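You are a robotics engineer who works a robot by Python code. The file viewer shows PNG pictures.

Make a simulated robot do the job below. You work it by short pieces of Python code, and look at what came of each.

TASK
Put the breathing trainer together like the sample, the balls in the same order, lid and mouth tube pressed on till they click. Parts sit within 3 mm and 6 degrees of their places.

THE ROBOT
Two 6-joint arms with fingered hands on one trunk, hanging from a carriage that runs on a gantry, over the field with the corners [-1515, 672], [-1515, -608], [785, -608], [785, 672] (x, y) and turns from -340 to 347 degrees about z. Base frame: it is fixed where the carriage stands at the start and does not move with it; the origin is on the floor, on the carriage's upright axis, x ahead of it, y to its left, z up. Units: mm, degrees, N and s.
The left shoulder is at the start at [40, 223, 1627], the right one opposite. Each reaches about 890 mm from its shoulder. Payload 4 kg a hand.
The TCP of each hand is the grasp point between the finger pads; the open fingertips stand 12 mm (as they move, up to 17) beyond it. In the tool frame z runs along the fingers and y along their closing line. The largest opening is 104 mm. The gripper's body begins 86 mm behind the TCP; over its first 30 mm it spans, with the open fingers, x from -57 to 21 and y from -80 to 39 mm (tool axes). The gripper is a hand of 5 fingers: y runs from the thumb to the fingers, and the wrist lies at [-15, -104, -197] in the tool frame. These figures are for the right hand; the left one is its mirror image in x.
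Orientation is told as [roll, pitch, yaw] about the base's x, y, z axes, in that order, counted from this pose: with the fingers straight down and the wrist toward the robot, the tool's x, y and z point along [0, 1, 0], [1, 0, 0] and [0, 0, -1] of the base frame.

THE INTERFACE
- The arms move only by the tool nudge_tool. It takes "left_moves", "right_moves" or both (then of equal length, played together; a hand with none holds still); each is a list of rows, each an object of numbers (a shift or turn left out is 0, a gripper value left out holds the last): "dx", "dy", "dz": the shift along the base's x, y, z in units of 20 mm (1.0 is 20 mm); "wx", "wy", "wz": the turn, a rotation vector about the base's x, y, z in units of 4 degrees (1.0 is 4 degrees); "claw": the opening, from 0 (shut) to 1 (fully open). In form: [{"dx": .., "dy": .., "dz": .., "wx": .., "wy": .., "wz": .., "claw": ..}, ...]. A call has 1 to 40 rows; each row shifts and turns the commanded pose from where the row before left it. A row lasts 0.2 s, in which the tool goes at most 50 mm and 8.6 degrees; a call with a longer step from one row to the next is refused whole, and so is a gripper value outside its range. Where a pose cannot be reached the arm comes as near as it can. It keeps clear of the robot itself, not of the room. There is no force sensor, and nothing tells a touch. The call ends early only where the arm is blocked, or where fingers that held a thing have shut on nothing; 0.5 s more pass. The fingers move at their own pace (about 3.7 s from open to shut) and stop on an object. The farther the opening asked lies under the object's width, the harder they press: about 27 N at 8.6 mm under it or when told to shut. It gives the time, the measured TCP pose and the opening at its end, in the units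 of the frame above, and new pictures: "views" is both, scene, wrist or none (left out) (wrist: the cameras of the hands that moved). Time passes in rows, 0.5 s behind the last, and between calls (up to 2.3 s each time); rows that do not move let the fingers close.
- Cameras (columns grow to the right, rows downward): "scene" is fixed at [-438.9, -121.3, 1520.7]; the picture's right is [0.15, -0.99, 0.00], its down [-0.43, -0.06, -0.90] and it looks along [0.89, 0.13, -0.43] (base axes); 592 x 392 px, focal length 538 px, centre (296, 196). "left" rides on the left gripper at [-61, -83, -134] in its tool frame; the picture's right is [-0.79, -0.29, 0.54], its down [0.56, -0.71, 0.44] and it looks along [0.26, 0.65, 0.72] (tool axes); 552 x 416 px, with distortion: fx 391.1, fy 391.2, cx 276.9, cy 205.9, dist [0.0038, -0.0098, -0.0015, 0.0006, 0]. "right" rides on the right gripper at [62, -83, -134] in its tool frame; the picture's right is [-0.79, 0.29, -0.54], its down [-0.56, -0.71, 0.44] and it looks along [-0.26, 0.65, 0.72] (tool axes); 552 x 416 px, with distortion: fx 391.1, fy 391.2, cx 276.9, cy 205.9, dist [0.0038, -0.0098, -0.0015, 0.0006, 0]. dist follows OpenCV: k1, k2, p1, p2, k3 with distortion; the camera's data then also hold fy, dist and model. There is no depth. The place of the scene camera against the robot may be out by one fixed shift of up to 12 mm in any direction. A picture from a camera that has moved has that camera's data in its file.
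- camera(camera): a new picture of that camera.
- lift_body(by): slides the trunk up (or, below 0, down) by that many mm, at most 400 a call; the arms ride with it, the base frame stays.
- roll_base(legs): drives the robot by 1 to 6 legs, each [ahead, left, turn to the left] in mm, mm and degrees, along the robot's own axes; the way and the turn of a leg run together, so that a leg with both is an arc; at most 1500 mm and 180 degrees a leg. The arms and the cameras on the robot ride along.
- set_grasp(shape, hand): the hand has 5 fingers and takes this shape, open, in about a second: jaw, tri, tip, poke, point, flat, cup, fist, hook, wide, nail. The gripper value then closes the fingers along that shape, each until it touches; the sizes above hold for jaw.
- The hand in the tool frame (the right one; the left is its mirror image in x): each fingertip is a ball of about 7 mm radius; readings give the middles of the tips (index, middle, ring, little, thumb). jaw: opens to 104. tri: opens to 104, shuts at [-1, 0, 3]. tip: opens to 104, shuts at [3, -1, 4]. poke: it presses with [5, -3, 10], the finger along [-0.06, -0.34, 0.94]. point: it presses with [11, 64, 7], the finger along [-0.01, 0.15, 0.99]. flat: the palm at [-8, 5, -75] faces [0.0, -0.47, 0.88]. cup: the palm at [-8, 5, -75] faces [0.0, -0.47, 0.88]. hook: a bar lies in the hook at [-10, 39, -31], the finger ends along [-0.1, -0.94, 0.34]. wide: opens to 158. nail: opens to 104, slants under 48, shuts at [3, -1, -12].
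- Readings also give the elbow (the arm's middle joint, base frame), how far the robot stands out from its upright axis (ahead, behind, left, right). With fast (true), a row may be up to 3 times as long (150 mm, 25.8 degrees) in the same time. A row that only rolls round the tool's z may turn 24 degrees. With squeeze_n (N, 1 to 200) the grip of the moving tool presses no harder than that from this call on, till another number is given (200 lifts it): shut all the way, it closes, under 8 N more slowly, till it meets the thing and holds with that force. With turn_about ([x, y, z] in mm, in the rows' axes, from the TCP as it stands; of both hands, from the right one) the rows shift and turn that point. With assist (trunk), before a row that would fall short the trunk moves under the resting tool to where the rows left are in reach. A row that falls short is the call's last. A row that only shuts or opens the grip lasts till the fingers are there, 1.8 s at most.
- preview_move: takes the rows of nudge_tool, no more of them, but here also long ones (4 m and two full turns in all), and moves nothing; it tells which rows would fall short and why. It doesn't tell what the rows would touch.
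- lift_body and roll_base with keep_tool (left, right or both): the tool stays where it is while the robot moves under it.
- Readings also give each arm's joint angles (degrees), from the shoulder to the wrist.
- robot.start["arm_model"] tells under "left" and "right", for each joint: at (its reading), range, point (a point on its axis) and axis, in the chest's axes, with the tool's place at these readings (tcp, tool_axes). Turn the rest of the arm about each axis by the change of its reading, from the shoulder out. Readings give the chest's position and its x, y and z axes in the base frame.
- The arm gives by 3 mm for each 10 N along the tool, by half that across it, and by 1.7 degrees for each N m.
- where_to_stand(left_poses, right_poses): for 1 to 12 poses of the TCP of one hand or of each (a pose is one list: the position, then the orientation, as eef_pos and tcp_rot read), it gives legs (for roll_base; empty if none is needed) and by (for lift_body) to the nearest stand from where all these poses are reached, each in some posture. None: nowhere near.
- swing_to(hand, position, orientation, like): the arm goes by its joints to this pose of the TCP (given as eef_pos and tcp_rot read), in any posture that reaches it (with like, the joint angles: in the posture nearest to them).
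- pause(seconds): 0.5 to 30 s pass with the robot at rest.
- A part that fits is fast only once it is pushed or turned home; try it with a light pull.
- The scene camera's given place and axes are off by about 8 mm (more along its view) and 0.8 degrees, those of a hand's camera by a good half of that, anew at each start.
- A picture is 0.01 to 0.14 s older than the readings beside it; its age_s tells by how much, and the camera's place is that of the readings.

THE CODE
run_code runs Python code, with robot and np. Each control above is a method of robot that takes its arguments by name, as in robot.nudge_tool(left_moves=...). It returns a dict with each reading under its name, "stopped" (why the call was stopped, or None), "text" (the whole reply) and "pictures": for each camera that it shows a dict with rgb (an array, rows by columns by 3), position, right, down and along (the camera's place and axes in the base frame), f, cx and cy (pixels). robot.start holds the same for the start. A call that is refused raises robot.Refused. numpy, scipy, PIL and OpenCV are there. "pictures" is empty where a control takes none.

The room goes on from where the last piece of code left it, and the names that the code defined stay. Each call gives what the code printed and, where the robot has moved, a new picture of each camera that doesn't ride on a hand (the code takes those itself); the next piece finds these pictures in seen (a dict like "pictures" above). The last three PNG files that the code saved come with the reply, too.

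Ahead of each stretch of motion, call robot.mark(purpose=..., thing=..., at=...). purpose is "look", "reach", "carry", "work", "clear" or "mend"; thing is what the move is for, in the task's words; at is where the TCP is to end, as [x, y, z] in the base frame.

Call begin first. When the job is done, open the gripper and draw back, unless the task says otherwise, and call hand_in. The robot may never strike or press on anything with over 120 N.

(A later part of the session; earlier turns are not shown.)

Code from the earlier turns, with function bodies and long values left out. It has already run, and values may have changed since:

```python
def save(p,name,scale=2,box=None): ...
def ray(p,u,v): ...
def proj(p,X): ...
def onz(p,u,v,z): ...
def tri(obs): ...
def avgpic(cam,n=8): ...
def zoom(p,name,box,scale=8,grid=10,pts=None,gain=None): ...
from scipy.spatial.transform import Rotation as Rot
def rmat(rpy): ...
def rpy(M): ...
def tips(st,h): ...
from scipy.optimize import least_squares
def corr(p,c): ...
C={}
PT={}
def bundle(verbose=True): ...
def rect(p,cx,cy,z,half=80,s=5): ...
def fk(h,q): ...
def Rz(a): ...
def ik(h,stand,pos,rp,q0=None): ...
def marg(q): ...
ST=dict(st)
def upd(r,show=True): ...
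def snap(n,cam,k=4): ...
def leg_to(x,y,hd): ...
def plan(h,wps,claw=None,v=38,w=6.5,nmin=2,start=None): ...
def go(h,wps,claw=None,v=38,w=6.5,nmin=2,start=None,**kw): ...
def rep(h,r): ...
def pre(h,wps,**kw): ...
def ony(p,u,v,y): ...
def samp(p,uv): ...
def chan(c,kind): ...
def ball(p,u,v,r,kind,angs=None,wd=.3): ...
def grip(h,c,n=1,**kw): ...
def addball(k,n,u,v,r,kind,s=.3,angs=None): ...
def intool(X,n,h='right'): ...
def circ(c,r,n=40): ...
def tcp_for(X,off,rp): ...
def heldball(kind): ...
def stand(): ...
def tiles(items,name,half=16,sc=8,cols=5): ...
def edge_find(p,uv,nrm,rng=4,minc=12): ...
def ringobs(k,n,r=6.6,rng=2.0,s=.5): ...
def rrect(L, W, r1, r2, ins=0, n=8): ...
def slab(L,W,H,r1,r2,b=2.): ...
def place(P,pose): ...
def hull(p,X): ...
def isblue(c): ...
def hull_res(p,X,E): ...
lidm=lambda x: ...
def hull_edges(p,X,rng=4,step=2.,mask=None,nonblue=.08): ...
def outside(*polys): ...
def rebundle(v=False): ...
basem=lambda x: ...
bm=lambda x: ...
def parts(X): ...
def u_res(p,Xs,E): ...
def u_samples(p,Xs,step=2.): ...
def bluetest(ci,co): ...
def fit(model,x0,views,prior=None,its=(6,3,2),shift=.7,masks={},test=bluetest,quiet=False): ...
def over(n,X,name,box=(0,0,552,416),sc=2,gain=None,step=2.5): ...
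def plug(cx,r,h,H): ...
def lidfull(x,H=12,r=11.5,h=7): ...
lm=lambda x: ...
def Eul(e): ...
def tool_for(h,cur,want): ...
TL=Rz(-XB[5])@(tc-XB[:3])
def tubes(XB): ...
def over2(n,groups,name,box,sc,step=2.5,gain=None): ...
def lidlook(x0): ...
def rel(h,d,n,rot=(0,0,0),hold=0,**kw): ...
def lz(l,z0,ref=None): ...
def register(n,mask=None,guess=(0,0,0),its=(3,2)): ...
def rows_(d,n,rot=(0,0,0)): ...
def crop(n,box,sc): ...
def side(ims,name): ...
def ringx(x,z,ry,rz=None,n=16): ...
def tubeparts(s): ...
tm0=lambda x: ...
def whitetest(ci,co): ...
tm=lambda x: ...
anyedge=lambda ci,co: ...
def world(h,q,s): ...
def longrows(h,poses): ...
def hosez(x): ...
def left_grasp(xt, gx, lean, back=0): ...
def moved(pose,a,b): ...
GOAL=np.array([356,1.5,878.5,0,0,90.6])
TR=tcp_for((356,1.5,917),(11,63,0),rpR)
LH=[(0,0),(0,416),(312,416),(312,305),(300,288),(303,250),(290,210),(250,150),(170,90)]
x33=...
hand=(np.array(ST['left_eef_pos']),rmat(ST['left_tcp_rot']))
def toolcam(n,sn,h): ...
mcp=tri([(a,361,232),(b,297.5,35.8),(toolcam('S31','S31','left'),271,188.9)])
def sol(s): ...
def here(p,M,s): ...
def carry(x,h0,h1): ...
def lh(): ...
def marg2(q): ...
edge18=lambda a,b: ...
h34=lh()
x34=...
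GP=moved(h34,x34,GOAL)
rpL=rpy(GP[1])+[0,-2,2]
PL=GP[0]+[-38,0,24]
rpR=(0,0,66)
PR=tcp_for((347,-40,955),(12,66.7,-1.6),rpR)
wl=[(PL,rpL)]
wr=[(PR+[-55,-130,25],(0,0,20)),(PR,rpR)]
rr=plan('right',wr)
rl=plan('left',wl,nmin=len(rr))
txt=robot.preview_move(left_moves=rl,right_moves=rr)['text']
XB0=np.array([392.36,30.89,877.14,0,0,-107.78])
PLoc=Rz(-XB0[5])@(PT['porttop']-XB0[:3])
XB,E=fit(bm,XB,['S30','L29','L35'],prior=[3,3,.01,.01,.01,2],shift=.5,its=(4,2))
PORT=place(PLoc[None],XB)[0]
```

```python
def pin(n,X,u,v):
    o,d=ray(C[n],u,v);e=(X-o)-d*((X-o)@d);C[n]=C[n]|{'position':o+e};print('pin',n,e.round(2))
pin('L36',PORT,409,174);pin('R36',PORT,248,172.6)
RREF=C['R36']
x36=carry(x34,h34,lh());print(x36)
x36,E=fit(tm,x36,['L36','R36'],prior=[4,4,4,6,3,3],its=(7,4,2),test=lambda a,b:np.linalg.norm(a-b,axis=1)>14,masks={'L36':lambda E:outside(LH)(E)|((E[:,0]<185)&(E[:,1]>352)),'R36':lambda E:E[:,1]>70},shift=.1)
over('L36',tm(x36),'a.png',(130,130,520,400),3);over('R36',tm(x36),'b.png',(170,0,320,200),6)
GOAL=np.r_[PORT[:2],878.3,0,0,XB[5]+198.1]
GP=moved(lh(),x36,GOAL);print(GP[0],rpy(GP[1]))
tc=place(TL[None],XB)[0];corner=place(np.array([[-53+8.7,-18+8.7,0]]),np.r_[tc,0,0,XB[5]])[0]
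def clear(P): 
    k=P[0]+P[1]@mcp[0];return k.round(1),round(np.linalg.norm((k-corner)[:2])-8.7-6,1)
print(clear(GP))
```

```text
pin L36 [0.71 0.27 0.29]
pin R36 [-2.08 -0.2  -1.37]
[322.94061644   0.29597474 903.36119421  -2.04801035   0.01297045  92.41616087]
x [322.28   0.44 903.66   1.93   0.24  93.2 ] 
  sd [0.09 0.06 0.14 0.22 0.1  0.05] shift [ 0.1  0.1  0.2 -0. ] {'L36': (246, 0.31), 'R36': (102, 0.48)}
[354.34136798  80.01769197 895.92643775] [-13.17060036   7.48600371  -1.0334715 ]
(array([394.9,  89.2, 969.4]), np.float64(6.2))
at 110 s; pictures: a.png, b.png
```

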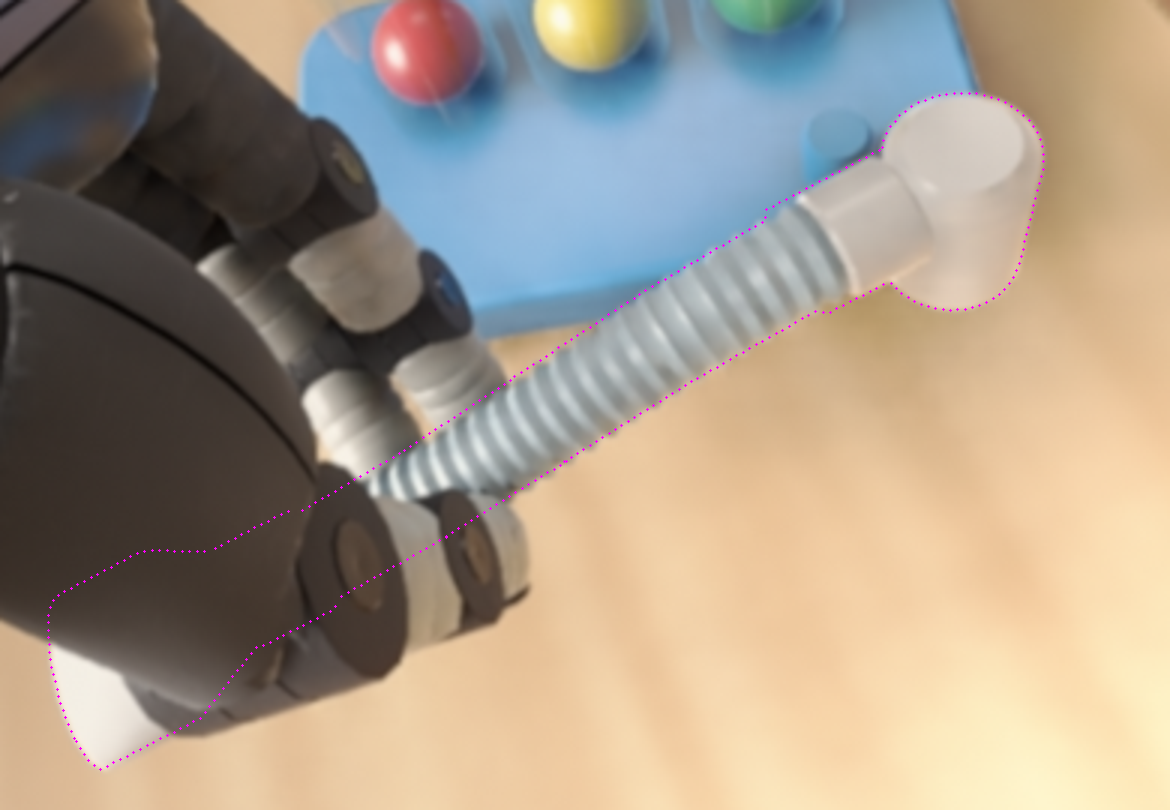

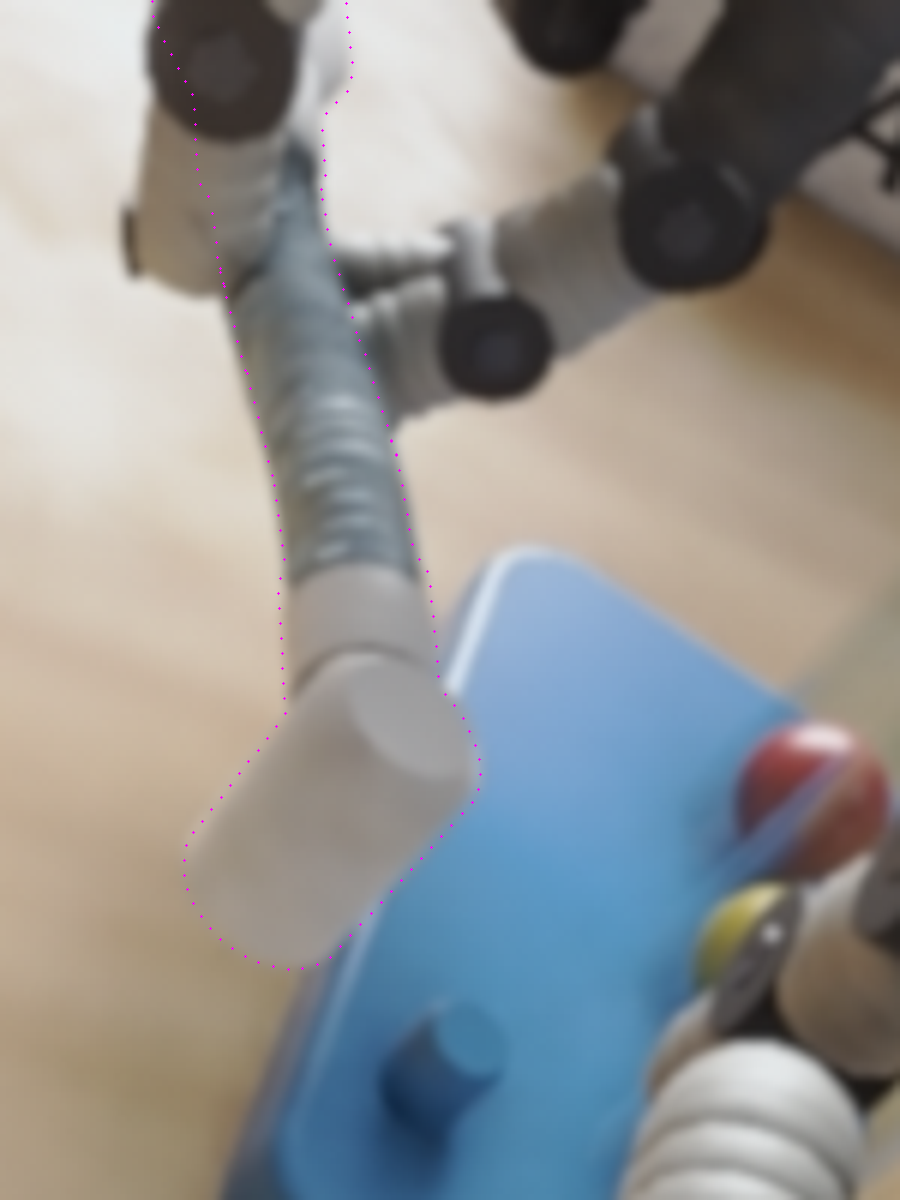

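```python
BP={}
for k,u,v,r in[('red',272,146,18.5),('yellow',327,134,19),('green',385.5,120.5,20)]:
    x,e=ball(C['L36'],u,v,r,k);BP[k]=onz(C['L36'],x[0],x[1],890.5);print(k,x,BP[k])
def regL(n):
    uv=[];X=[]
    for k in BP:
        u,v=proj(C[n],BP[k])[0]
        if not outside([(0,0),(0,416),(330,416),(320,200),(260,130),(170,60)])([(u,v)])[0]: continue
        rr=11*400/np.linalg.norm(BP[k]-C[n]['position']);x,e=ball(C[n],u,v,rr,k);x,e=ball(C[n],x[0],x[1],rr,k,wd=.15);uv.append(x[:2]);X.append(BP[k])
    s=least_squares(lambda d:np.r_[(proj(C[n]|{'position':C[n]['position']+d},X)-uv).ravel()/.4,d/1.5],np.zeros(3))
    C[n]=C[n]|{'position':C[n]['position']+s.x};print('regL',s.x.round(2),s.fun[:-3].round(1))
W=GOAL+[0,0,16,0,0,1.3];P=moved(lh(),x36,W);print(P[0],rpy(P[1]),clear(P))
go('left',[(P[0],rpy(P[1]))],v=10)
K=[37]
def tubelook(x0,rmask=lambda E:E[:,1]>70,lmask=None):
    i=K[0];K[0]+=1;l,r=f'L{i}',f'R{i}'
    snap(l,'left',6);snap(r,'right',6);regL(l);C[r]=RREF|{'rgb':C[r]['rgb']}
    x,E=fit(tm,x0,[l,r],prior=[4,4,4,6,3,3],its=(7,4,2),test=lambda a,b:np.linalg.norm(a-b,axis=1)>14,masks={l:lambda E:outside(LH)(E)|((E[:,0]<185)&(E[:,1]>352)),r:rmask},shift=.1)
    print('to goal',(x-GOAL).round(2))
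    port=np.vstack([circ(PORT,5.7),circ(PORT-[0,0,12],6)])
    over2(l,[tm(x),port],'a.png',(100,0,552,400),2,5);over2(r,[tm(x),port],'b.png',(190,0,440,250),5,4)
    return x
x=tubelook(W)
```

```text
red [271.8607925  145.82312305   0.04590614] [411.97668276  59.80853456 890.5       ]
yellow [326.48616595 133.50827055   0.04634218] [402.25108708  27.46205661 890.5       ]
green [385.52829961 120.5058489    0.04747575] [392.22749662  -5.06731321 890.5       ]
[352.53541539  79.97761059 911.92643775] [-13.17060036   7.48600371   0.2665285 ] (array([392.9,  90.1, 985.4]), np.float64(8.1))
t 111.4 stop None left [351.1, 79.9, 911.5] [-13.3, 7.8, 0.5] w 8.4 [35.3, -12.7, 0.0, 47.7, 0.3, -53.6, 5.1] chest [-278.4, -67.6, 1444.5]
regL [-1.3   0.19  0.63] [-0.4  1.4  0.4 -1.3]
x [354.37   0.11 894.67   0.91   0.04  93.22] 
  sd [0.08 0.05 0.14 0.2  0.1  0.06] shift [-0. -0. -0.  0.] {'L37': (237, 0.23), 'R37': (133, 0.36)}
to goal [-0.84 -0.3  16.37  0.91  0.04  1.61]
at 111 s; pictures: scene, a.png, b.png
```

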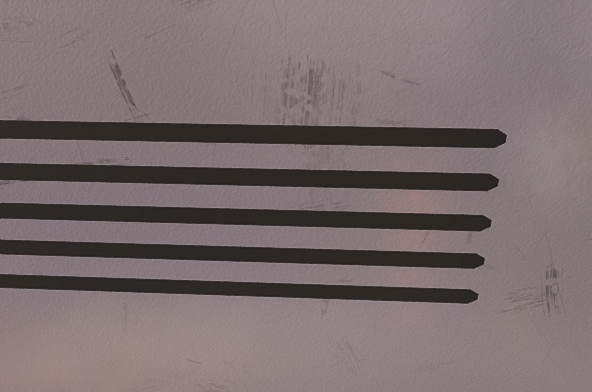

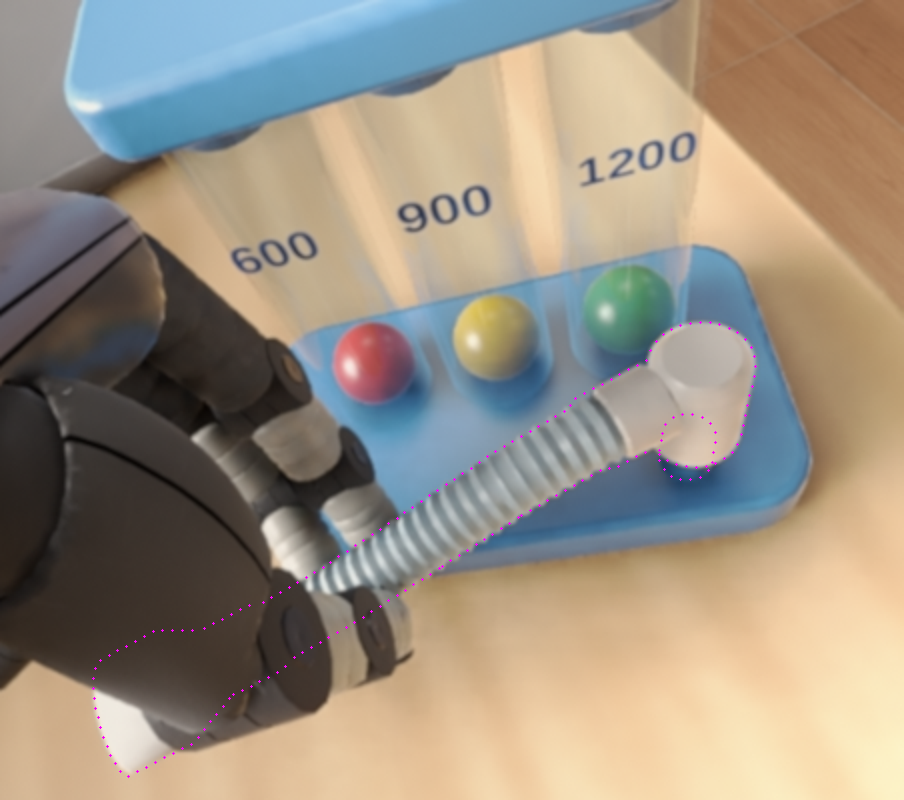

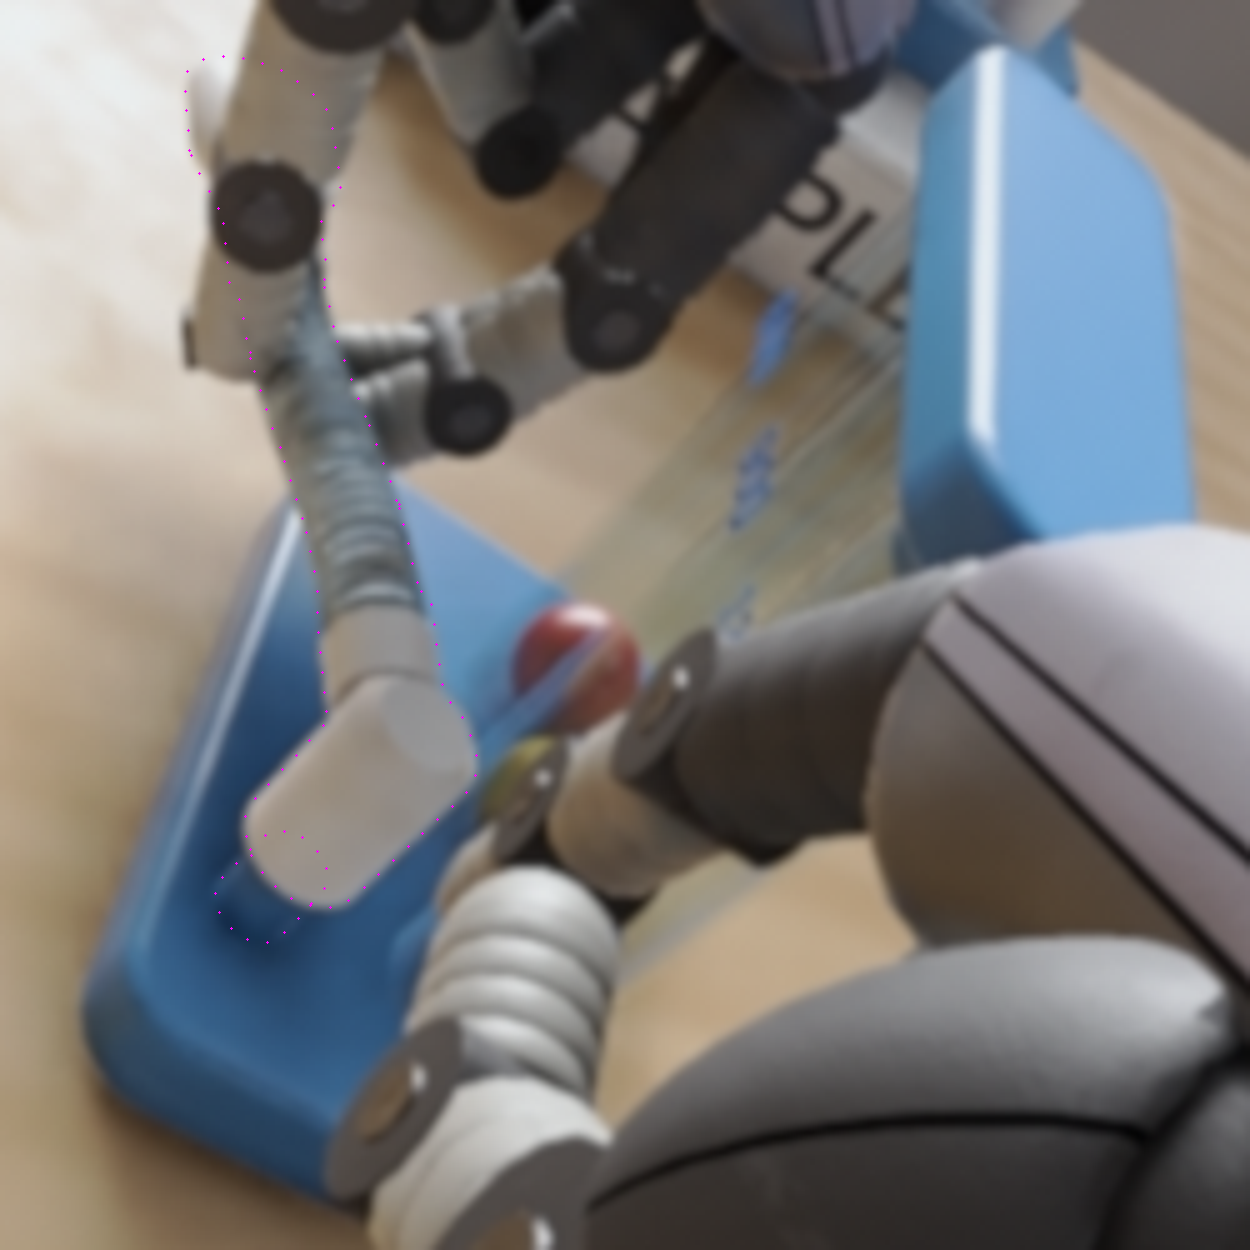

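```python
h=lh();P1=moved(h,x,GOAL+[0,0,13.5,0,0,1.3]);P2=moved(h,x,GOAL+[0,0,6,0,0,.8])
def seg(a,b,n): return rows_(b[0]-a[0],n,np.degrees(Rot.from_matrix(b[1]@a[1].T).as_rotvec()))
r=upd(robot.nudge_tool(left_moves=seg(h,P1,2)+seg(P1,P2,4)),False);rep('left',r)
x=tubelook(GOAL+[0,0,7,0,0,.8])
```

```text
t 113.1 stop None left [353.9, 80.6, 901.2] [-13.1, 6.8, -0.1] w 8.2 [36.0, -12.4, 0.0, 44.4, 1.0, -50.2, 4.0] chest [-278.5, -67.6, 1444.5]
regL [-1.53  0.42  0.7 ] [-0.5  1.2  0.5 -1.1]
x [355.8    0.18 885.09  -0.25   0.19  93.18] 
  sd [0.1  0.06 0.18 0.21 0.12 0.07] shift [-0.   0.1  1.1  0.1] {'L38': (225, 0.24), 'R38': (129, 0.39)}
to goal [ 0.6  -0.23  6.79 -0.25  0.19  1.56]
at 113 s; pictures: scene, a.png, b.png
```

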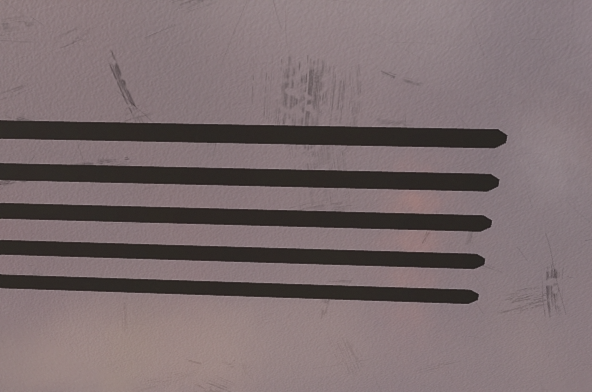

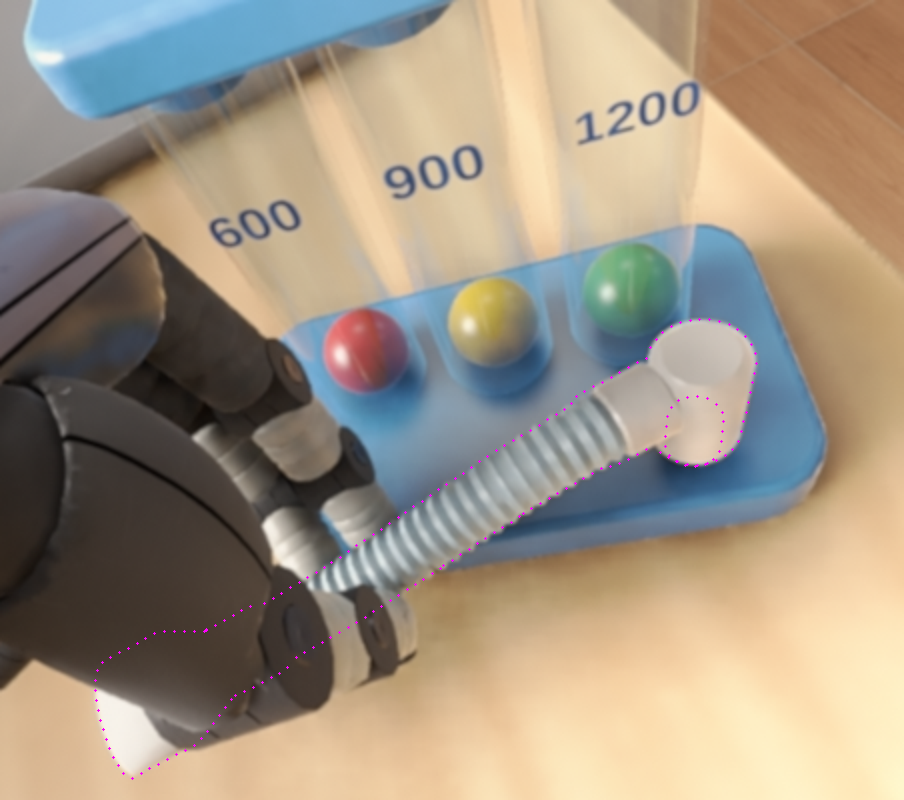

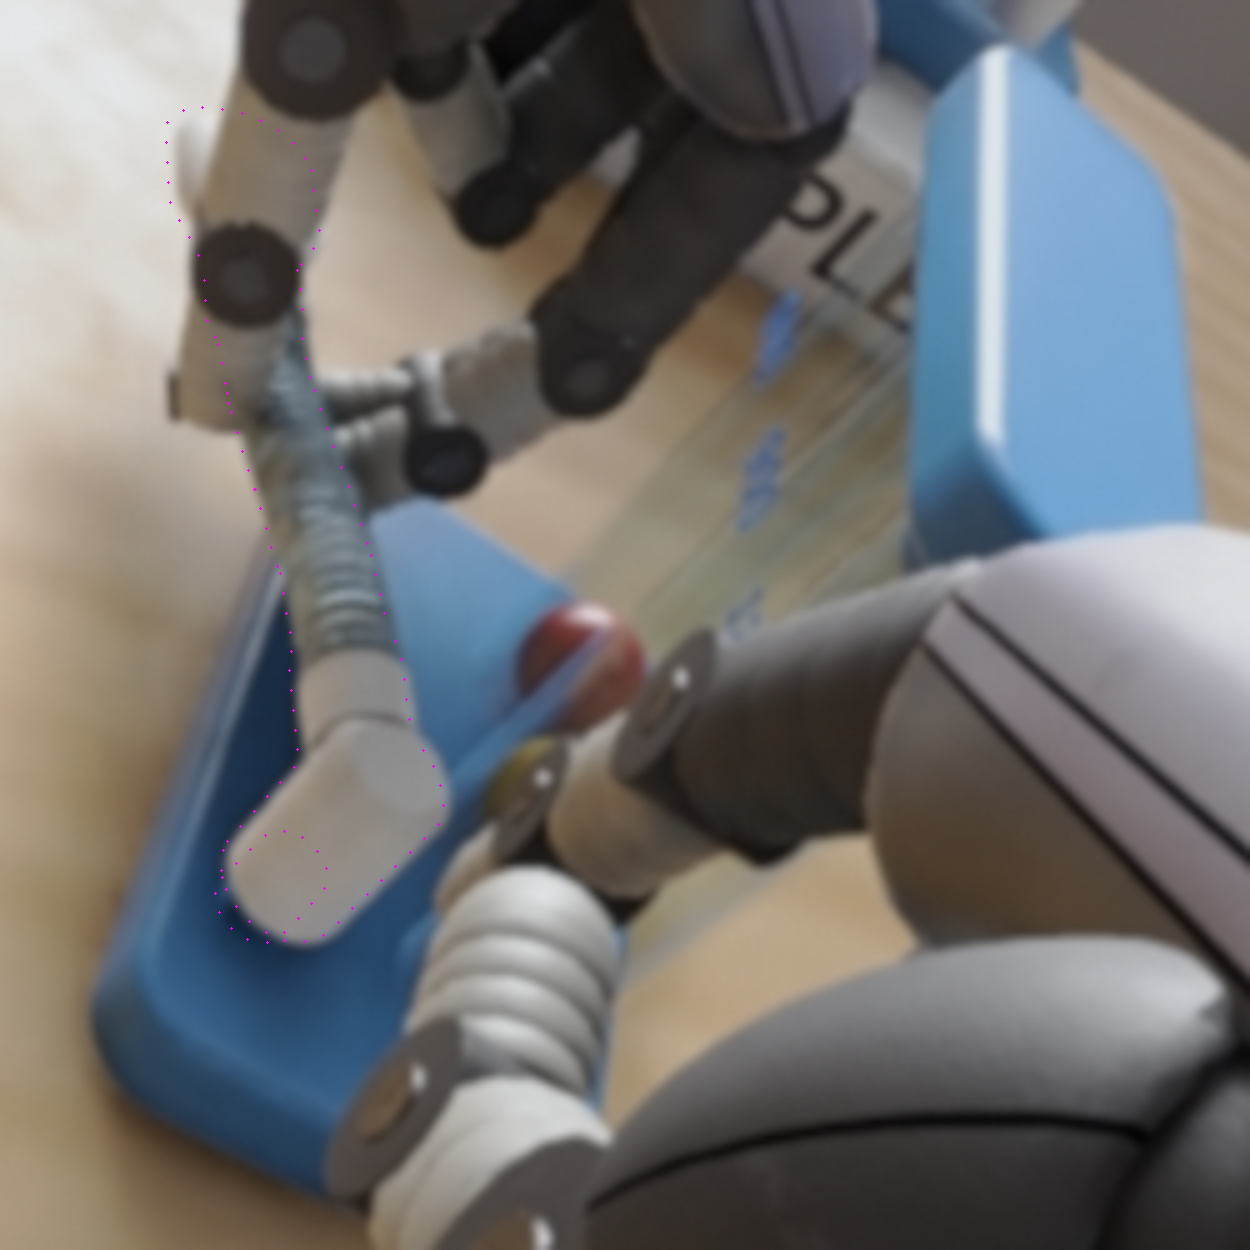

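```python
h=lh();P1=moved(h,x,np.r_[x[:2],878.3,x[3],0,GOAL[5]+.2])
r=upd(robot.nudge_tool(left_moves=seg(h,P1,4)),False);rep('left',r)
x=tubelook(GOAL+[.5,0,.5,0,0,.5])
```

```text
t 114.1 stop None left [356.1, 81.1, 895.2] [-13.1, 6.7, -1.7] w 8.3 [37.6, -11.9, 0.0, 40.8, 2.8, -48.5, 1.8] chest [-278.4, -67.5, 1444.5]
regL [-1.88  0.24  0.47] [-0.5  0.9  0.5 -0.7]
x [355.71   0.07 878.29  -0.41  -0.46  92.56] 
  sd [0.1  0.06 0.17 0.2  0.12 0.07] shift [-0.   0.1  1.7  0.1] {'L39': (230, 0.28), 'R39': (137, 0.31)}
to goal [ 0.51 -0.34 -0.01 -0.41 -0.46  0.94]
at 114 s; pictures: scene, a.png, b.png
```

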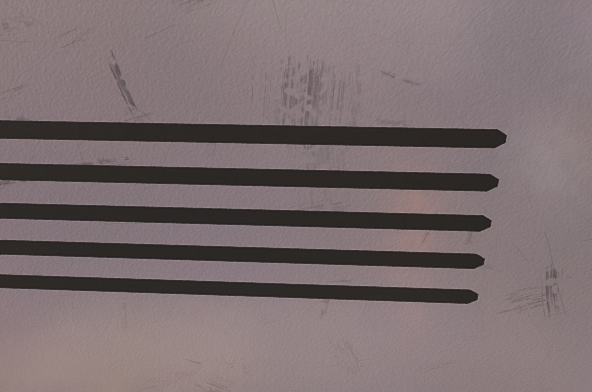

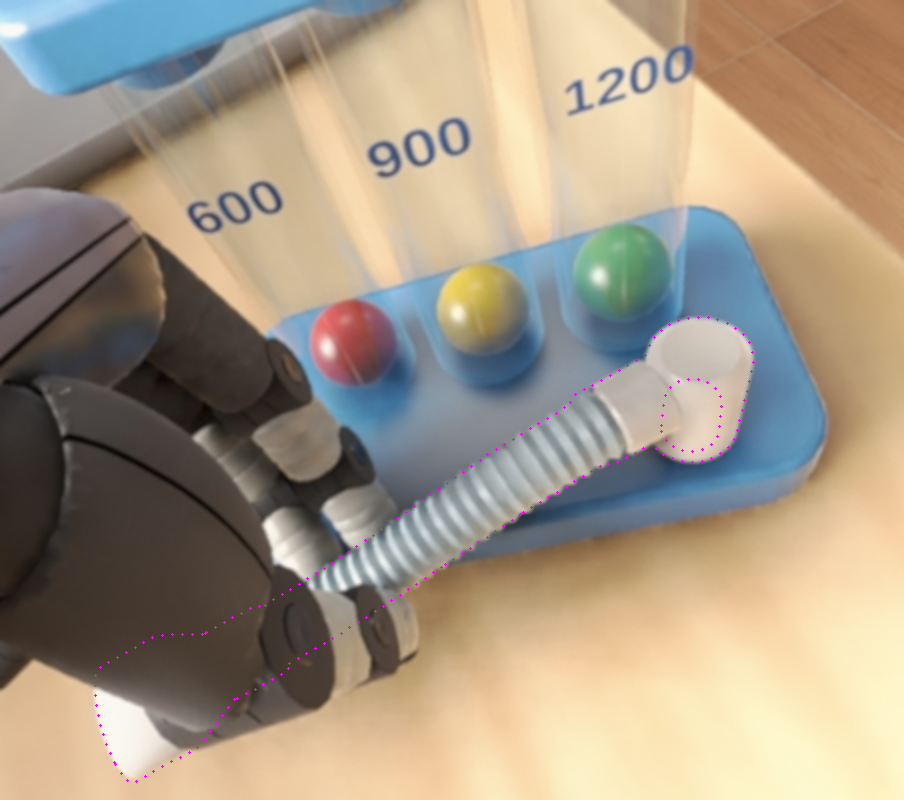

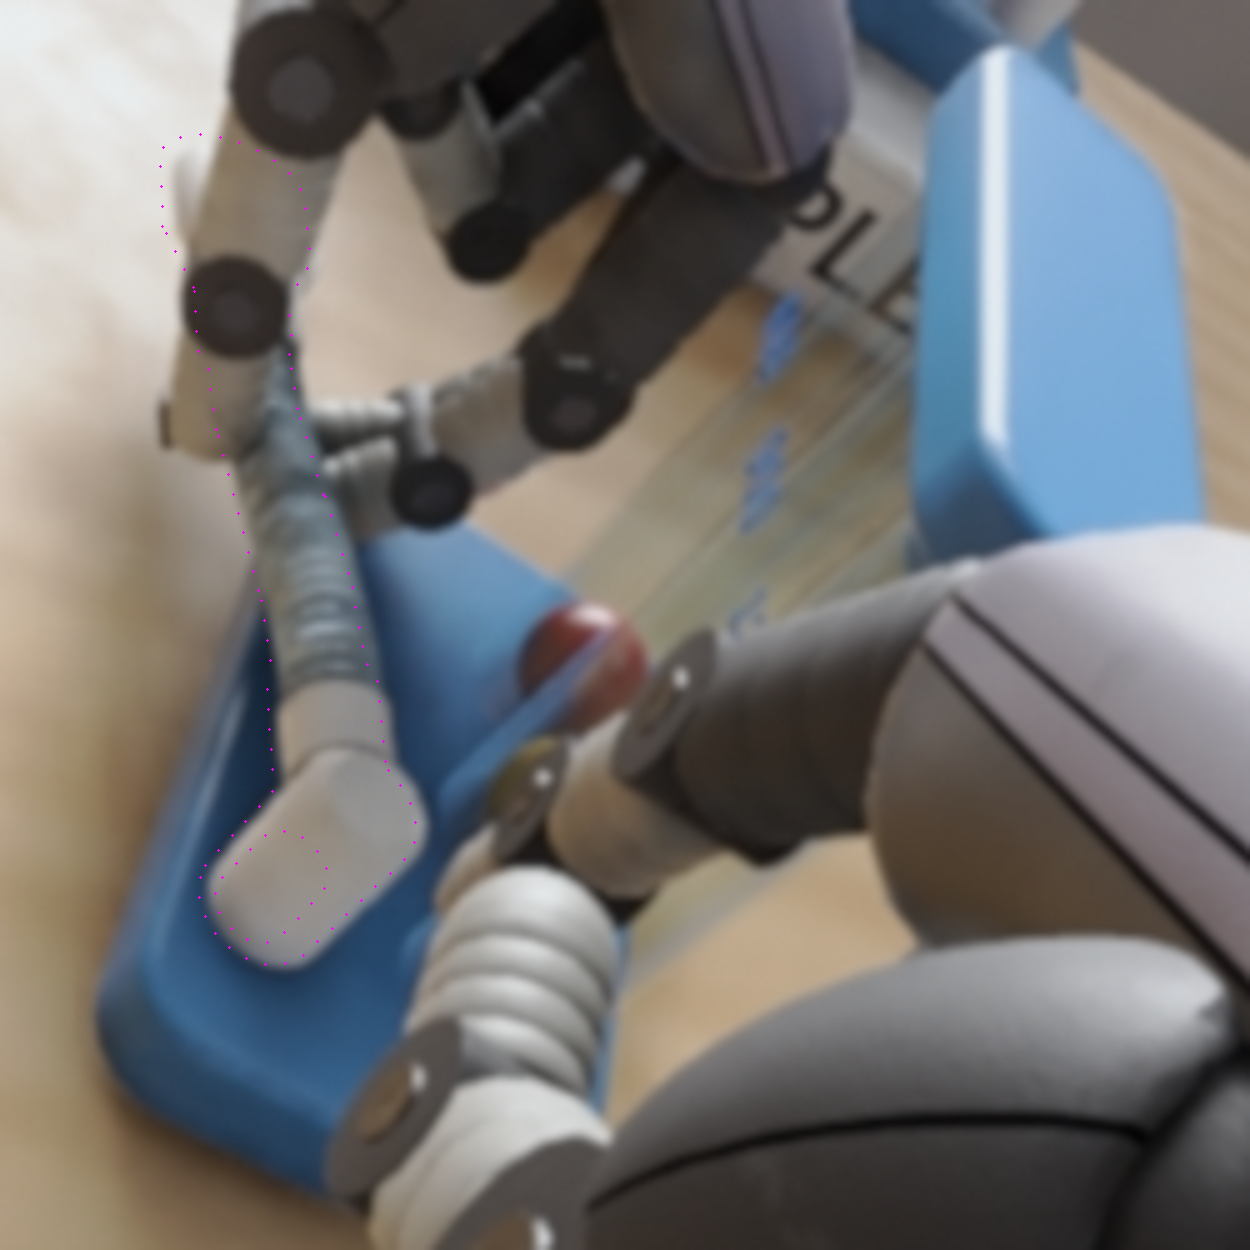

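```python
tipo=np.array(ST['right_fingertips'][0]);print(tipo)
TR=tcp_for((358.5,0,925),tipo,rpR)
w=[(TR+[-2,-5,12],rpR),(TR,rpR)]
txt=robot.preview_move(right_moves=plan('right',w+[(TR-[0,0,22],None)]))['text'];print(txt)
if txt.startswith('every'):
    robot.mark(purpose='reach',thing='mouth tube',at=list(map(float,TR)))
    go('right',w,v=15)
    def presslook():
        i=K[0];K[0]+=1;l,r=f'L{i}',f'R{i}'
        snap(l,'left',5);snap(r,'right',5);C[l]=C['L39']|{'rgb':C[l]['rgb']}
        ax=np.array([np.r_[x[:2],z] for z in (909,913,917,921,925,929)])
        print(tips(ST,'right')[0].round(1),ST['right_fingertips'][0])
        zoom(C[l],'a.png',(330,60,552,280),5,grid=0,pts=np.vstack([u_samples(C[l],tm(x),3)[0],proj(C[l],ax)]))
        zoom(C[r],'b.png',(190,70,440,300),4,grid=0,pts=np.vstack([proj(C[r],ax+[3.3,.2,1.4]),proj(C[r],tips(ST,'right')[0])]))
    presslook()
```

```text
[10.7 62.8  0. ]
every row is in reach
right fingertips at the last pose, as now bent (base frame): [[360.0, 0.0, 904.0], [350.0, -72.0, 962.0], [364.0, -81.0, 967.0], [378.0, -89.0, 971.0], [341.0, -26.0, 931.0]]
t 115.8 stop None right [344.8, -61.2, 925.6] [0.1, 0.1, 66.0] w 96.0 [38.6, -13.0, 0.0, 47.8, 21.2, -66.1, -59.8] chest [-278.4, -67.6, 1444.5]
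[360.6   0.5 925.5] [10.7, 62.8, 0.0]
at 116 s; pictures: scene, a.png, b.png
```

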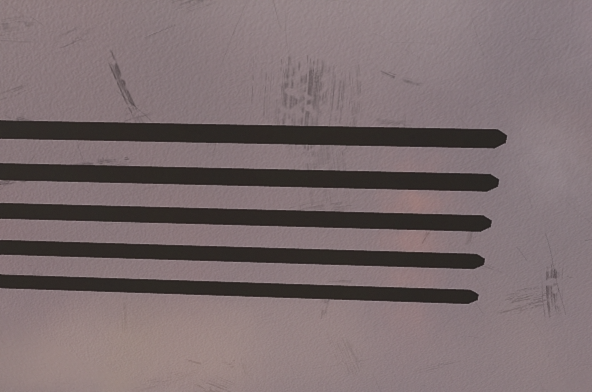

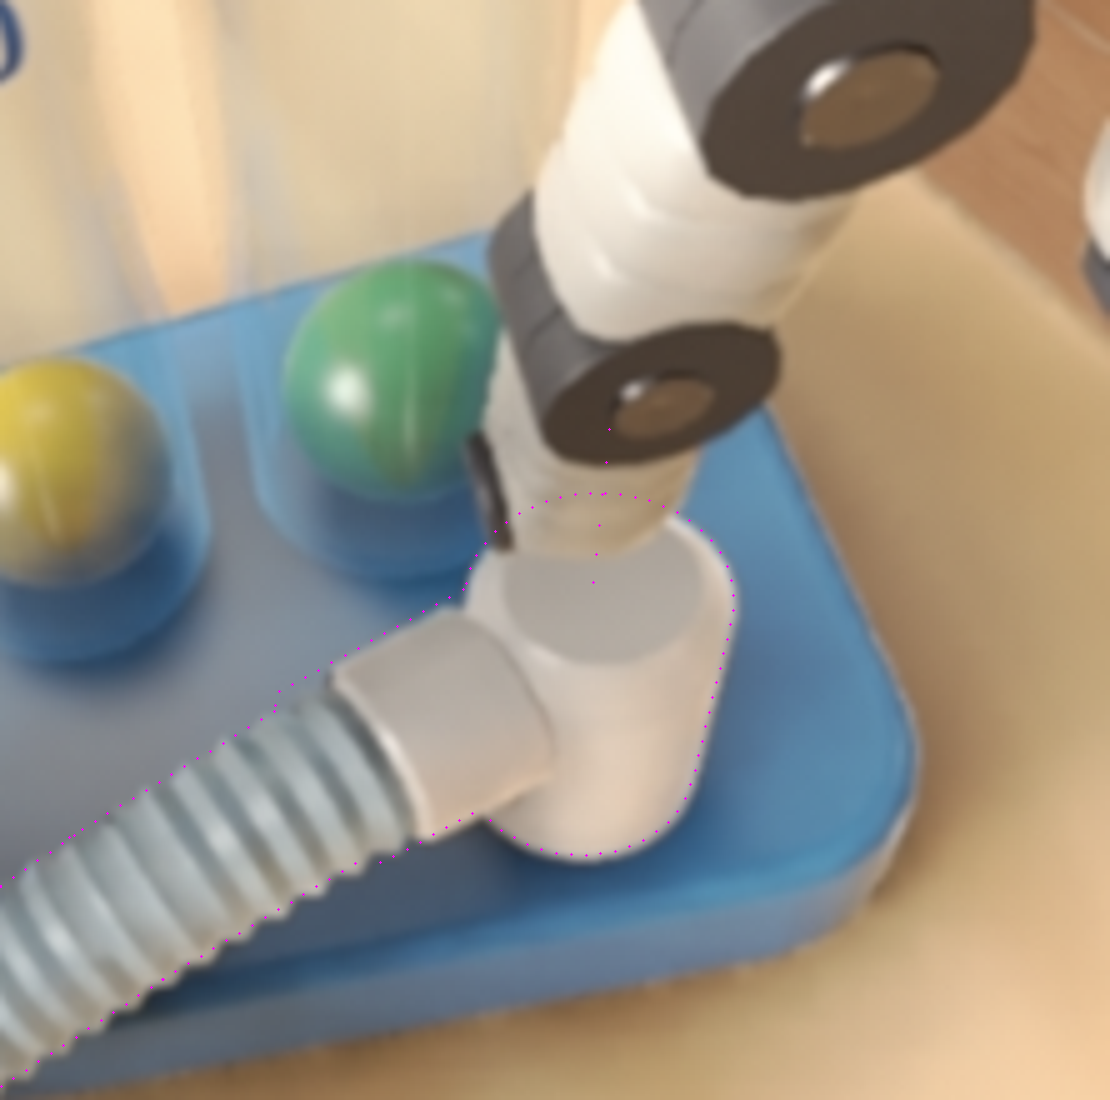

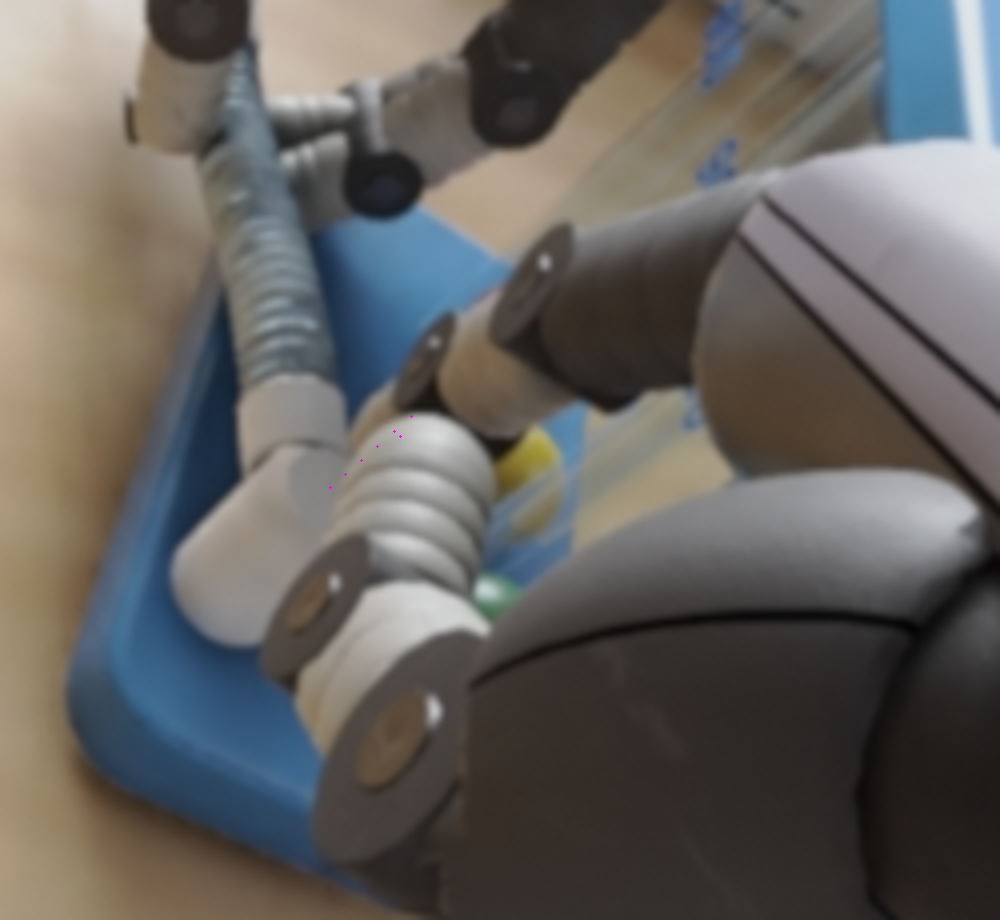

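```python
robot.mark(purpose='work',thing='mouth tube',at=list(map(float,TR-[0,0,9])))
r=upd(robot.nudge_tool(right_moves=rows_((-1,-1.5,-7),3)+rows_((-1,-.5,-7),3)),False);rep('right',r)
presslook()
```

```text
t 117.6 stop None right [343.6, -63.6, 915.7] [0.1, -0.7, 66.1] w 0.0 [38.7, -12.3, 0.0, 45.8, 23.0, -64.1, -61.4] chest [-278.3, -67.7, 1444.4]
[358.5  -0.9 916.6] [11.8, 63.4, -0.1]
at 118 s; pictures: scene, a.png, b.png
```

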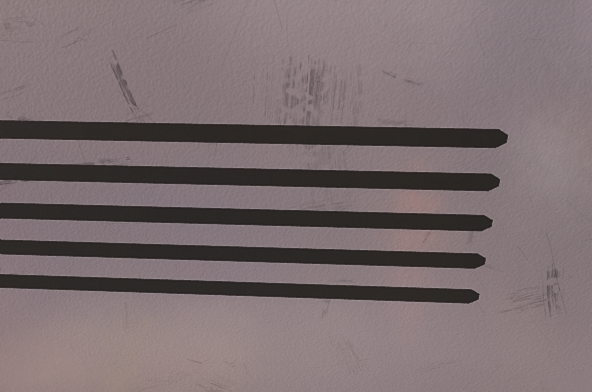

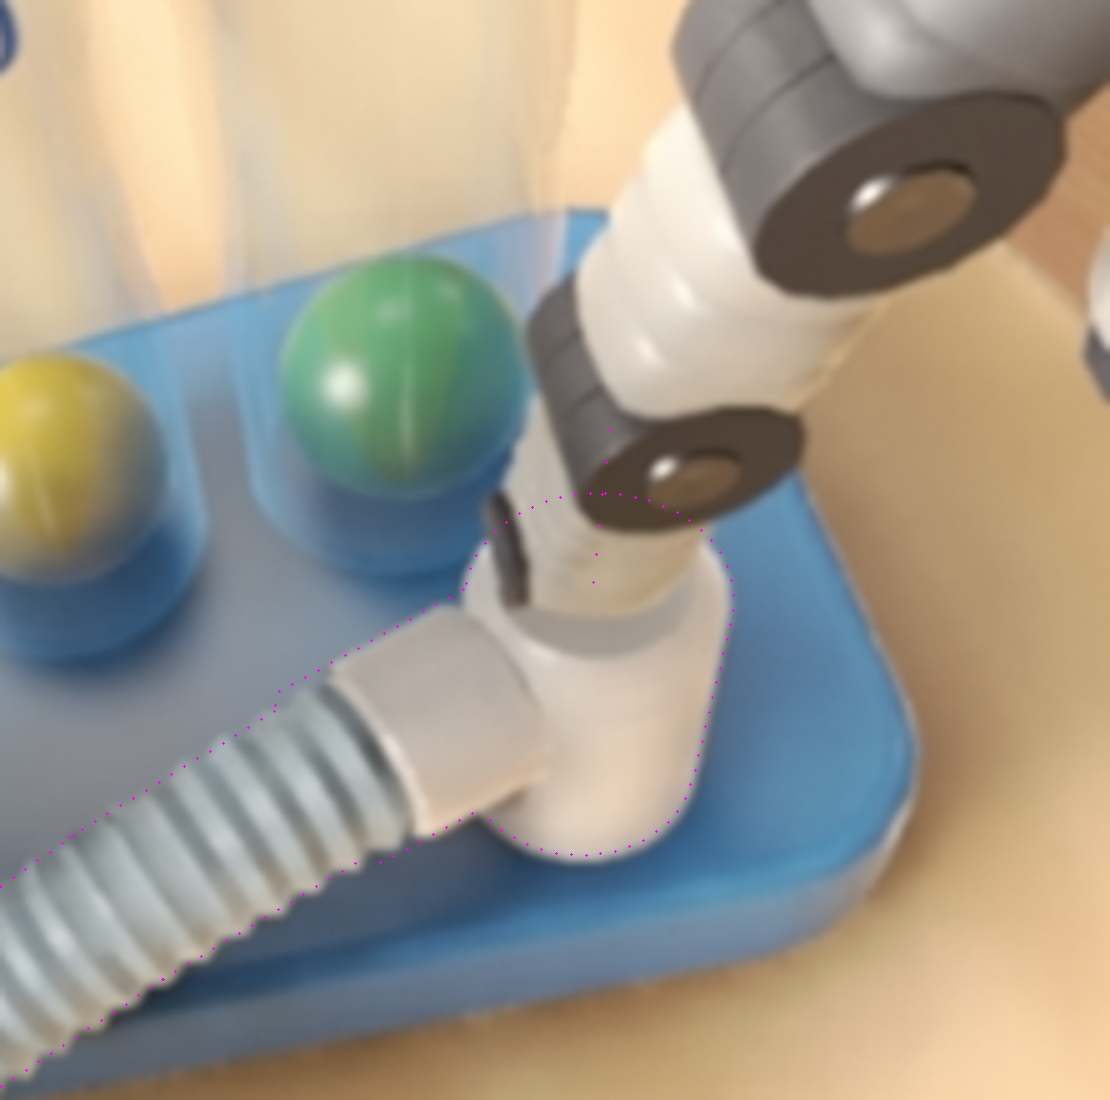

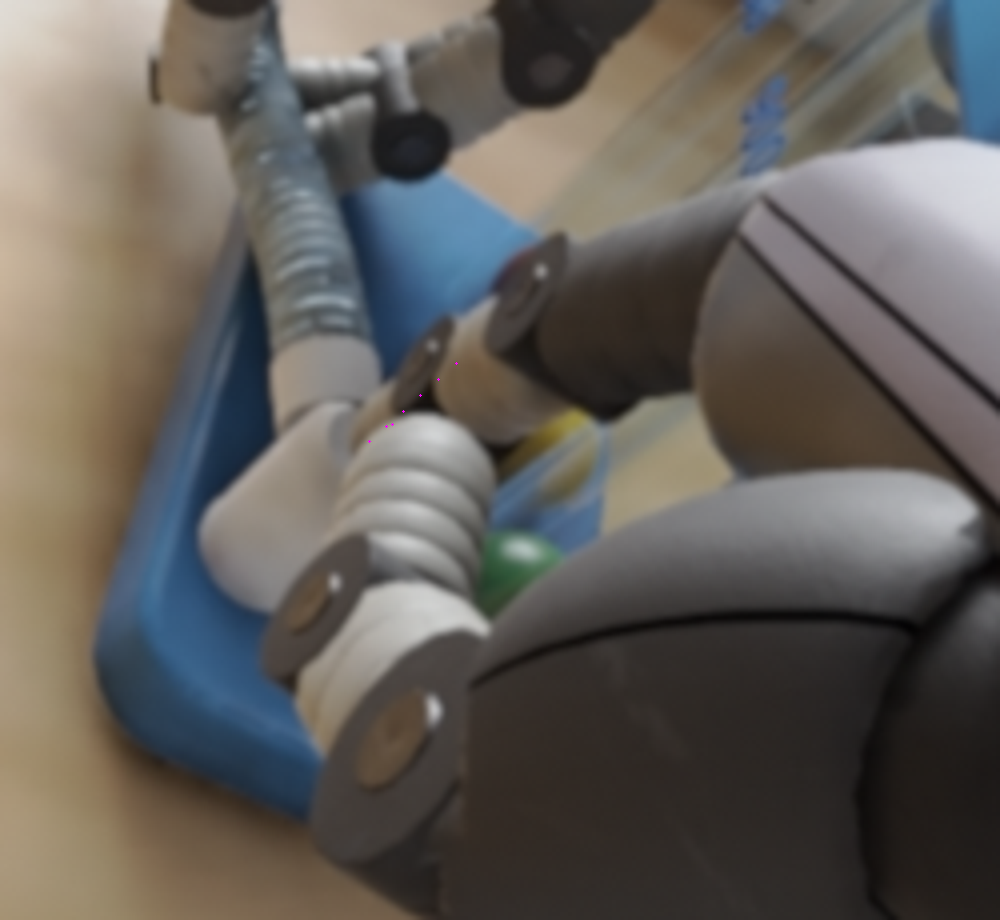

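```python
r=upd(robot.nudge_tool(right_moves=rows_((-1.5,-1,-10),5)+rows_((0,0,0),2)),False);rep('right',r)
presslook()
```

```text
t 119.4 stop None right [344.3, -64.7, 911.7] [0.3, -2.7, 66.7] w 96.1 [38.8, -11.4, 0.0, 44.9, 26.4, -63.2, -63.8] chest [-278.1, -67.8, 1444.5]
[359.3  -2.  915.9] [11.0, 63.7, -1.1]
at 119 s; pictures: scene, a.png, b.png
```

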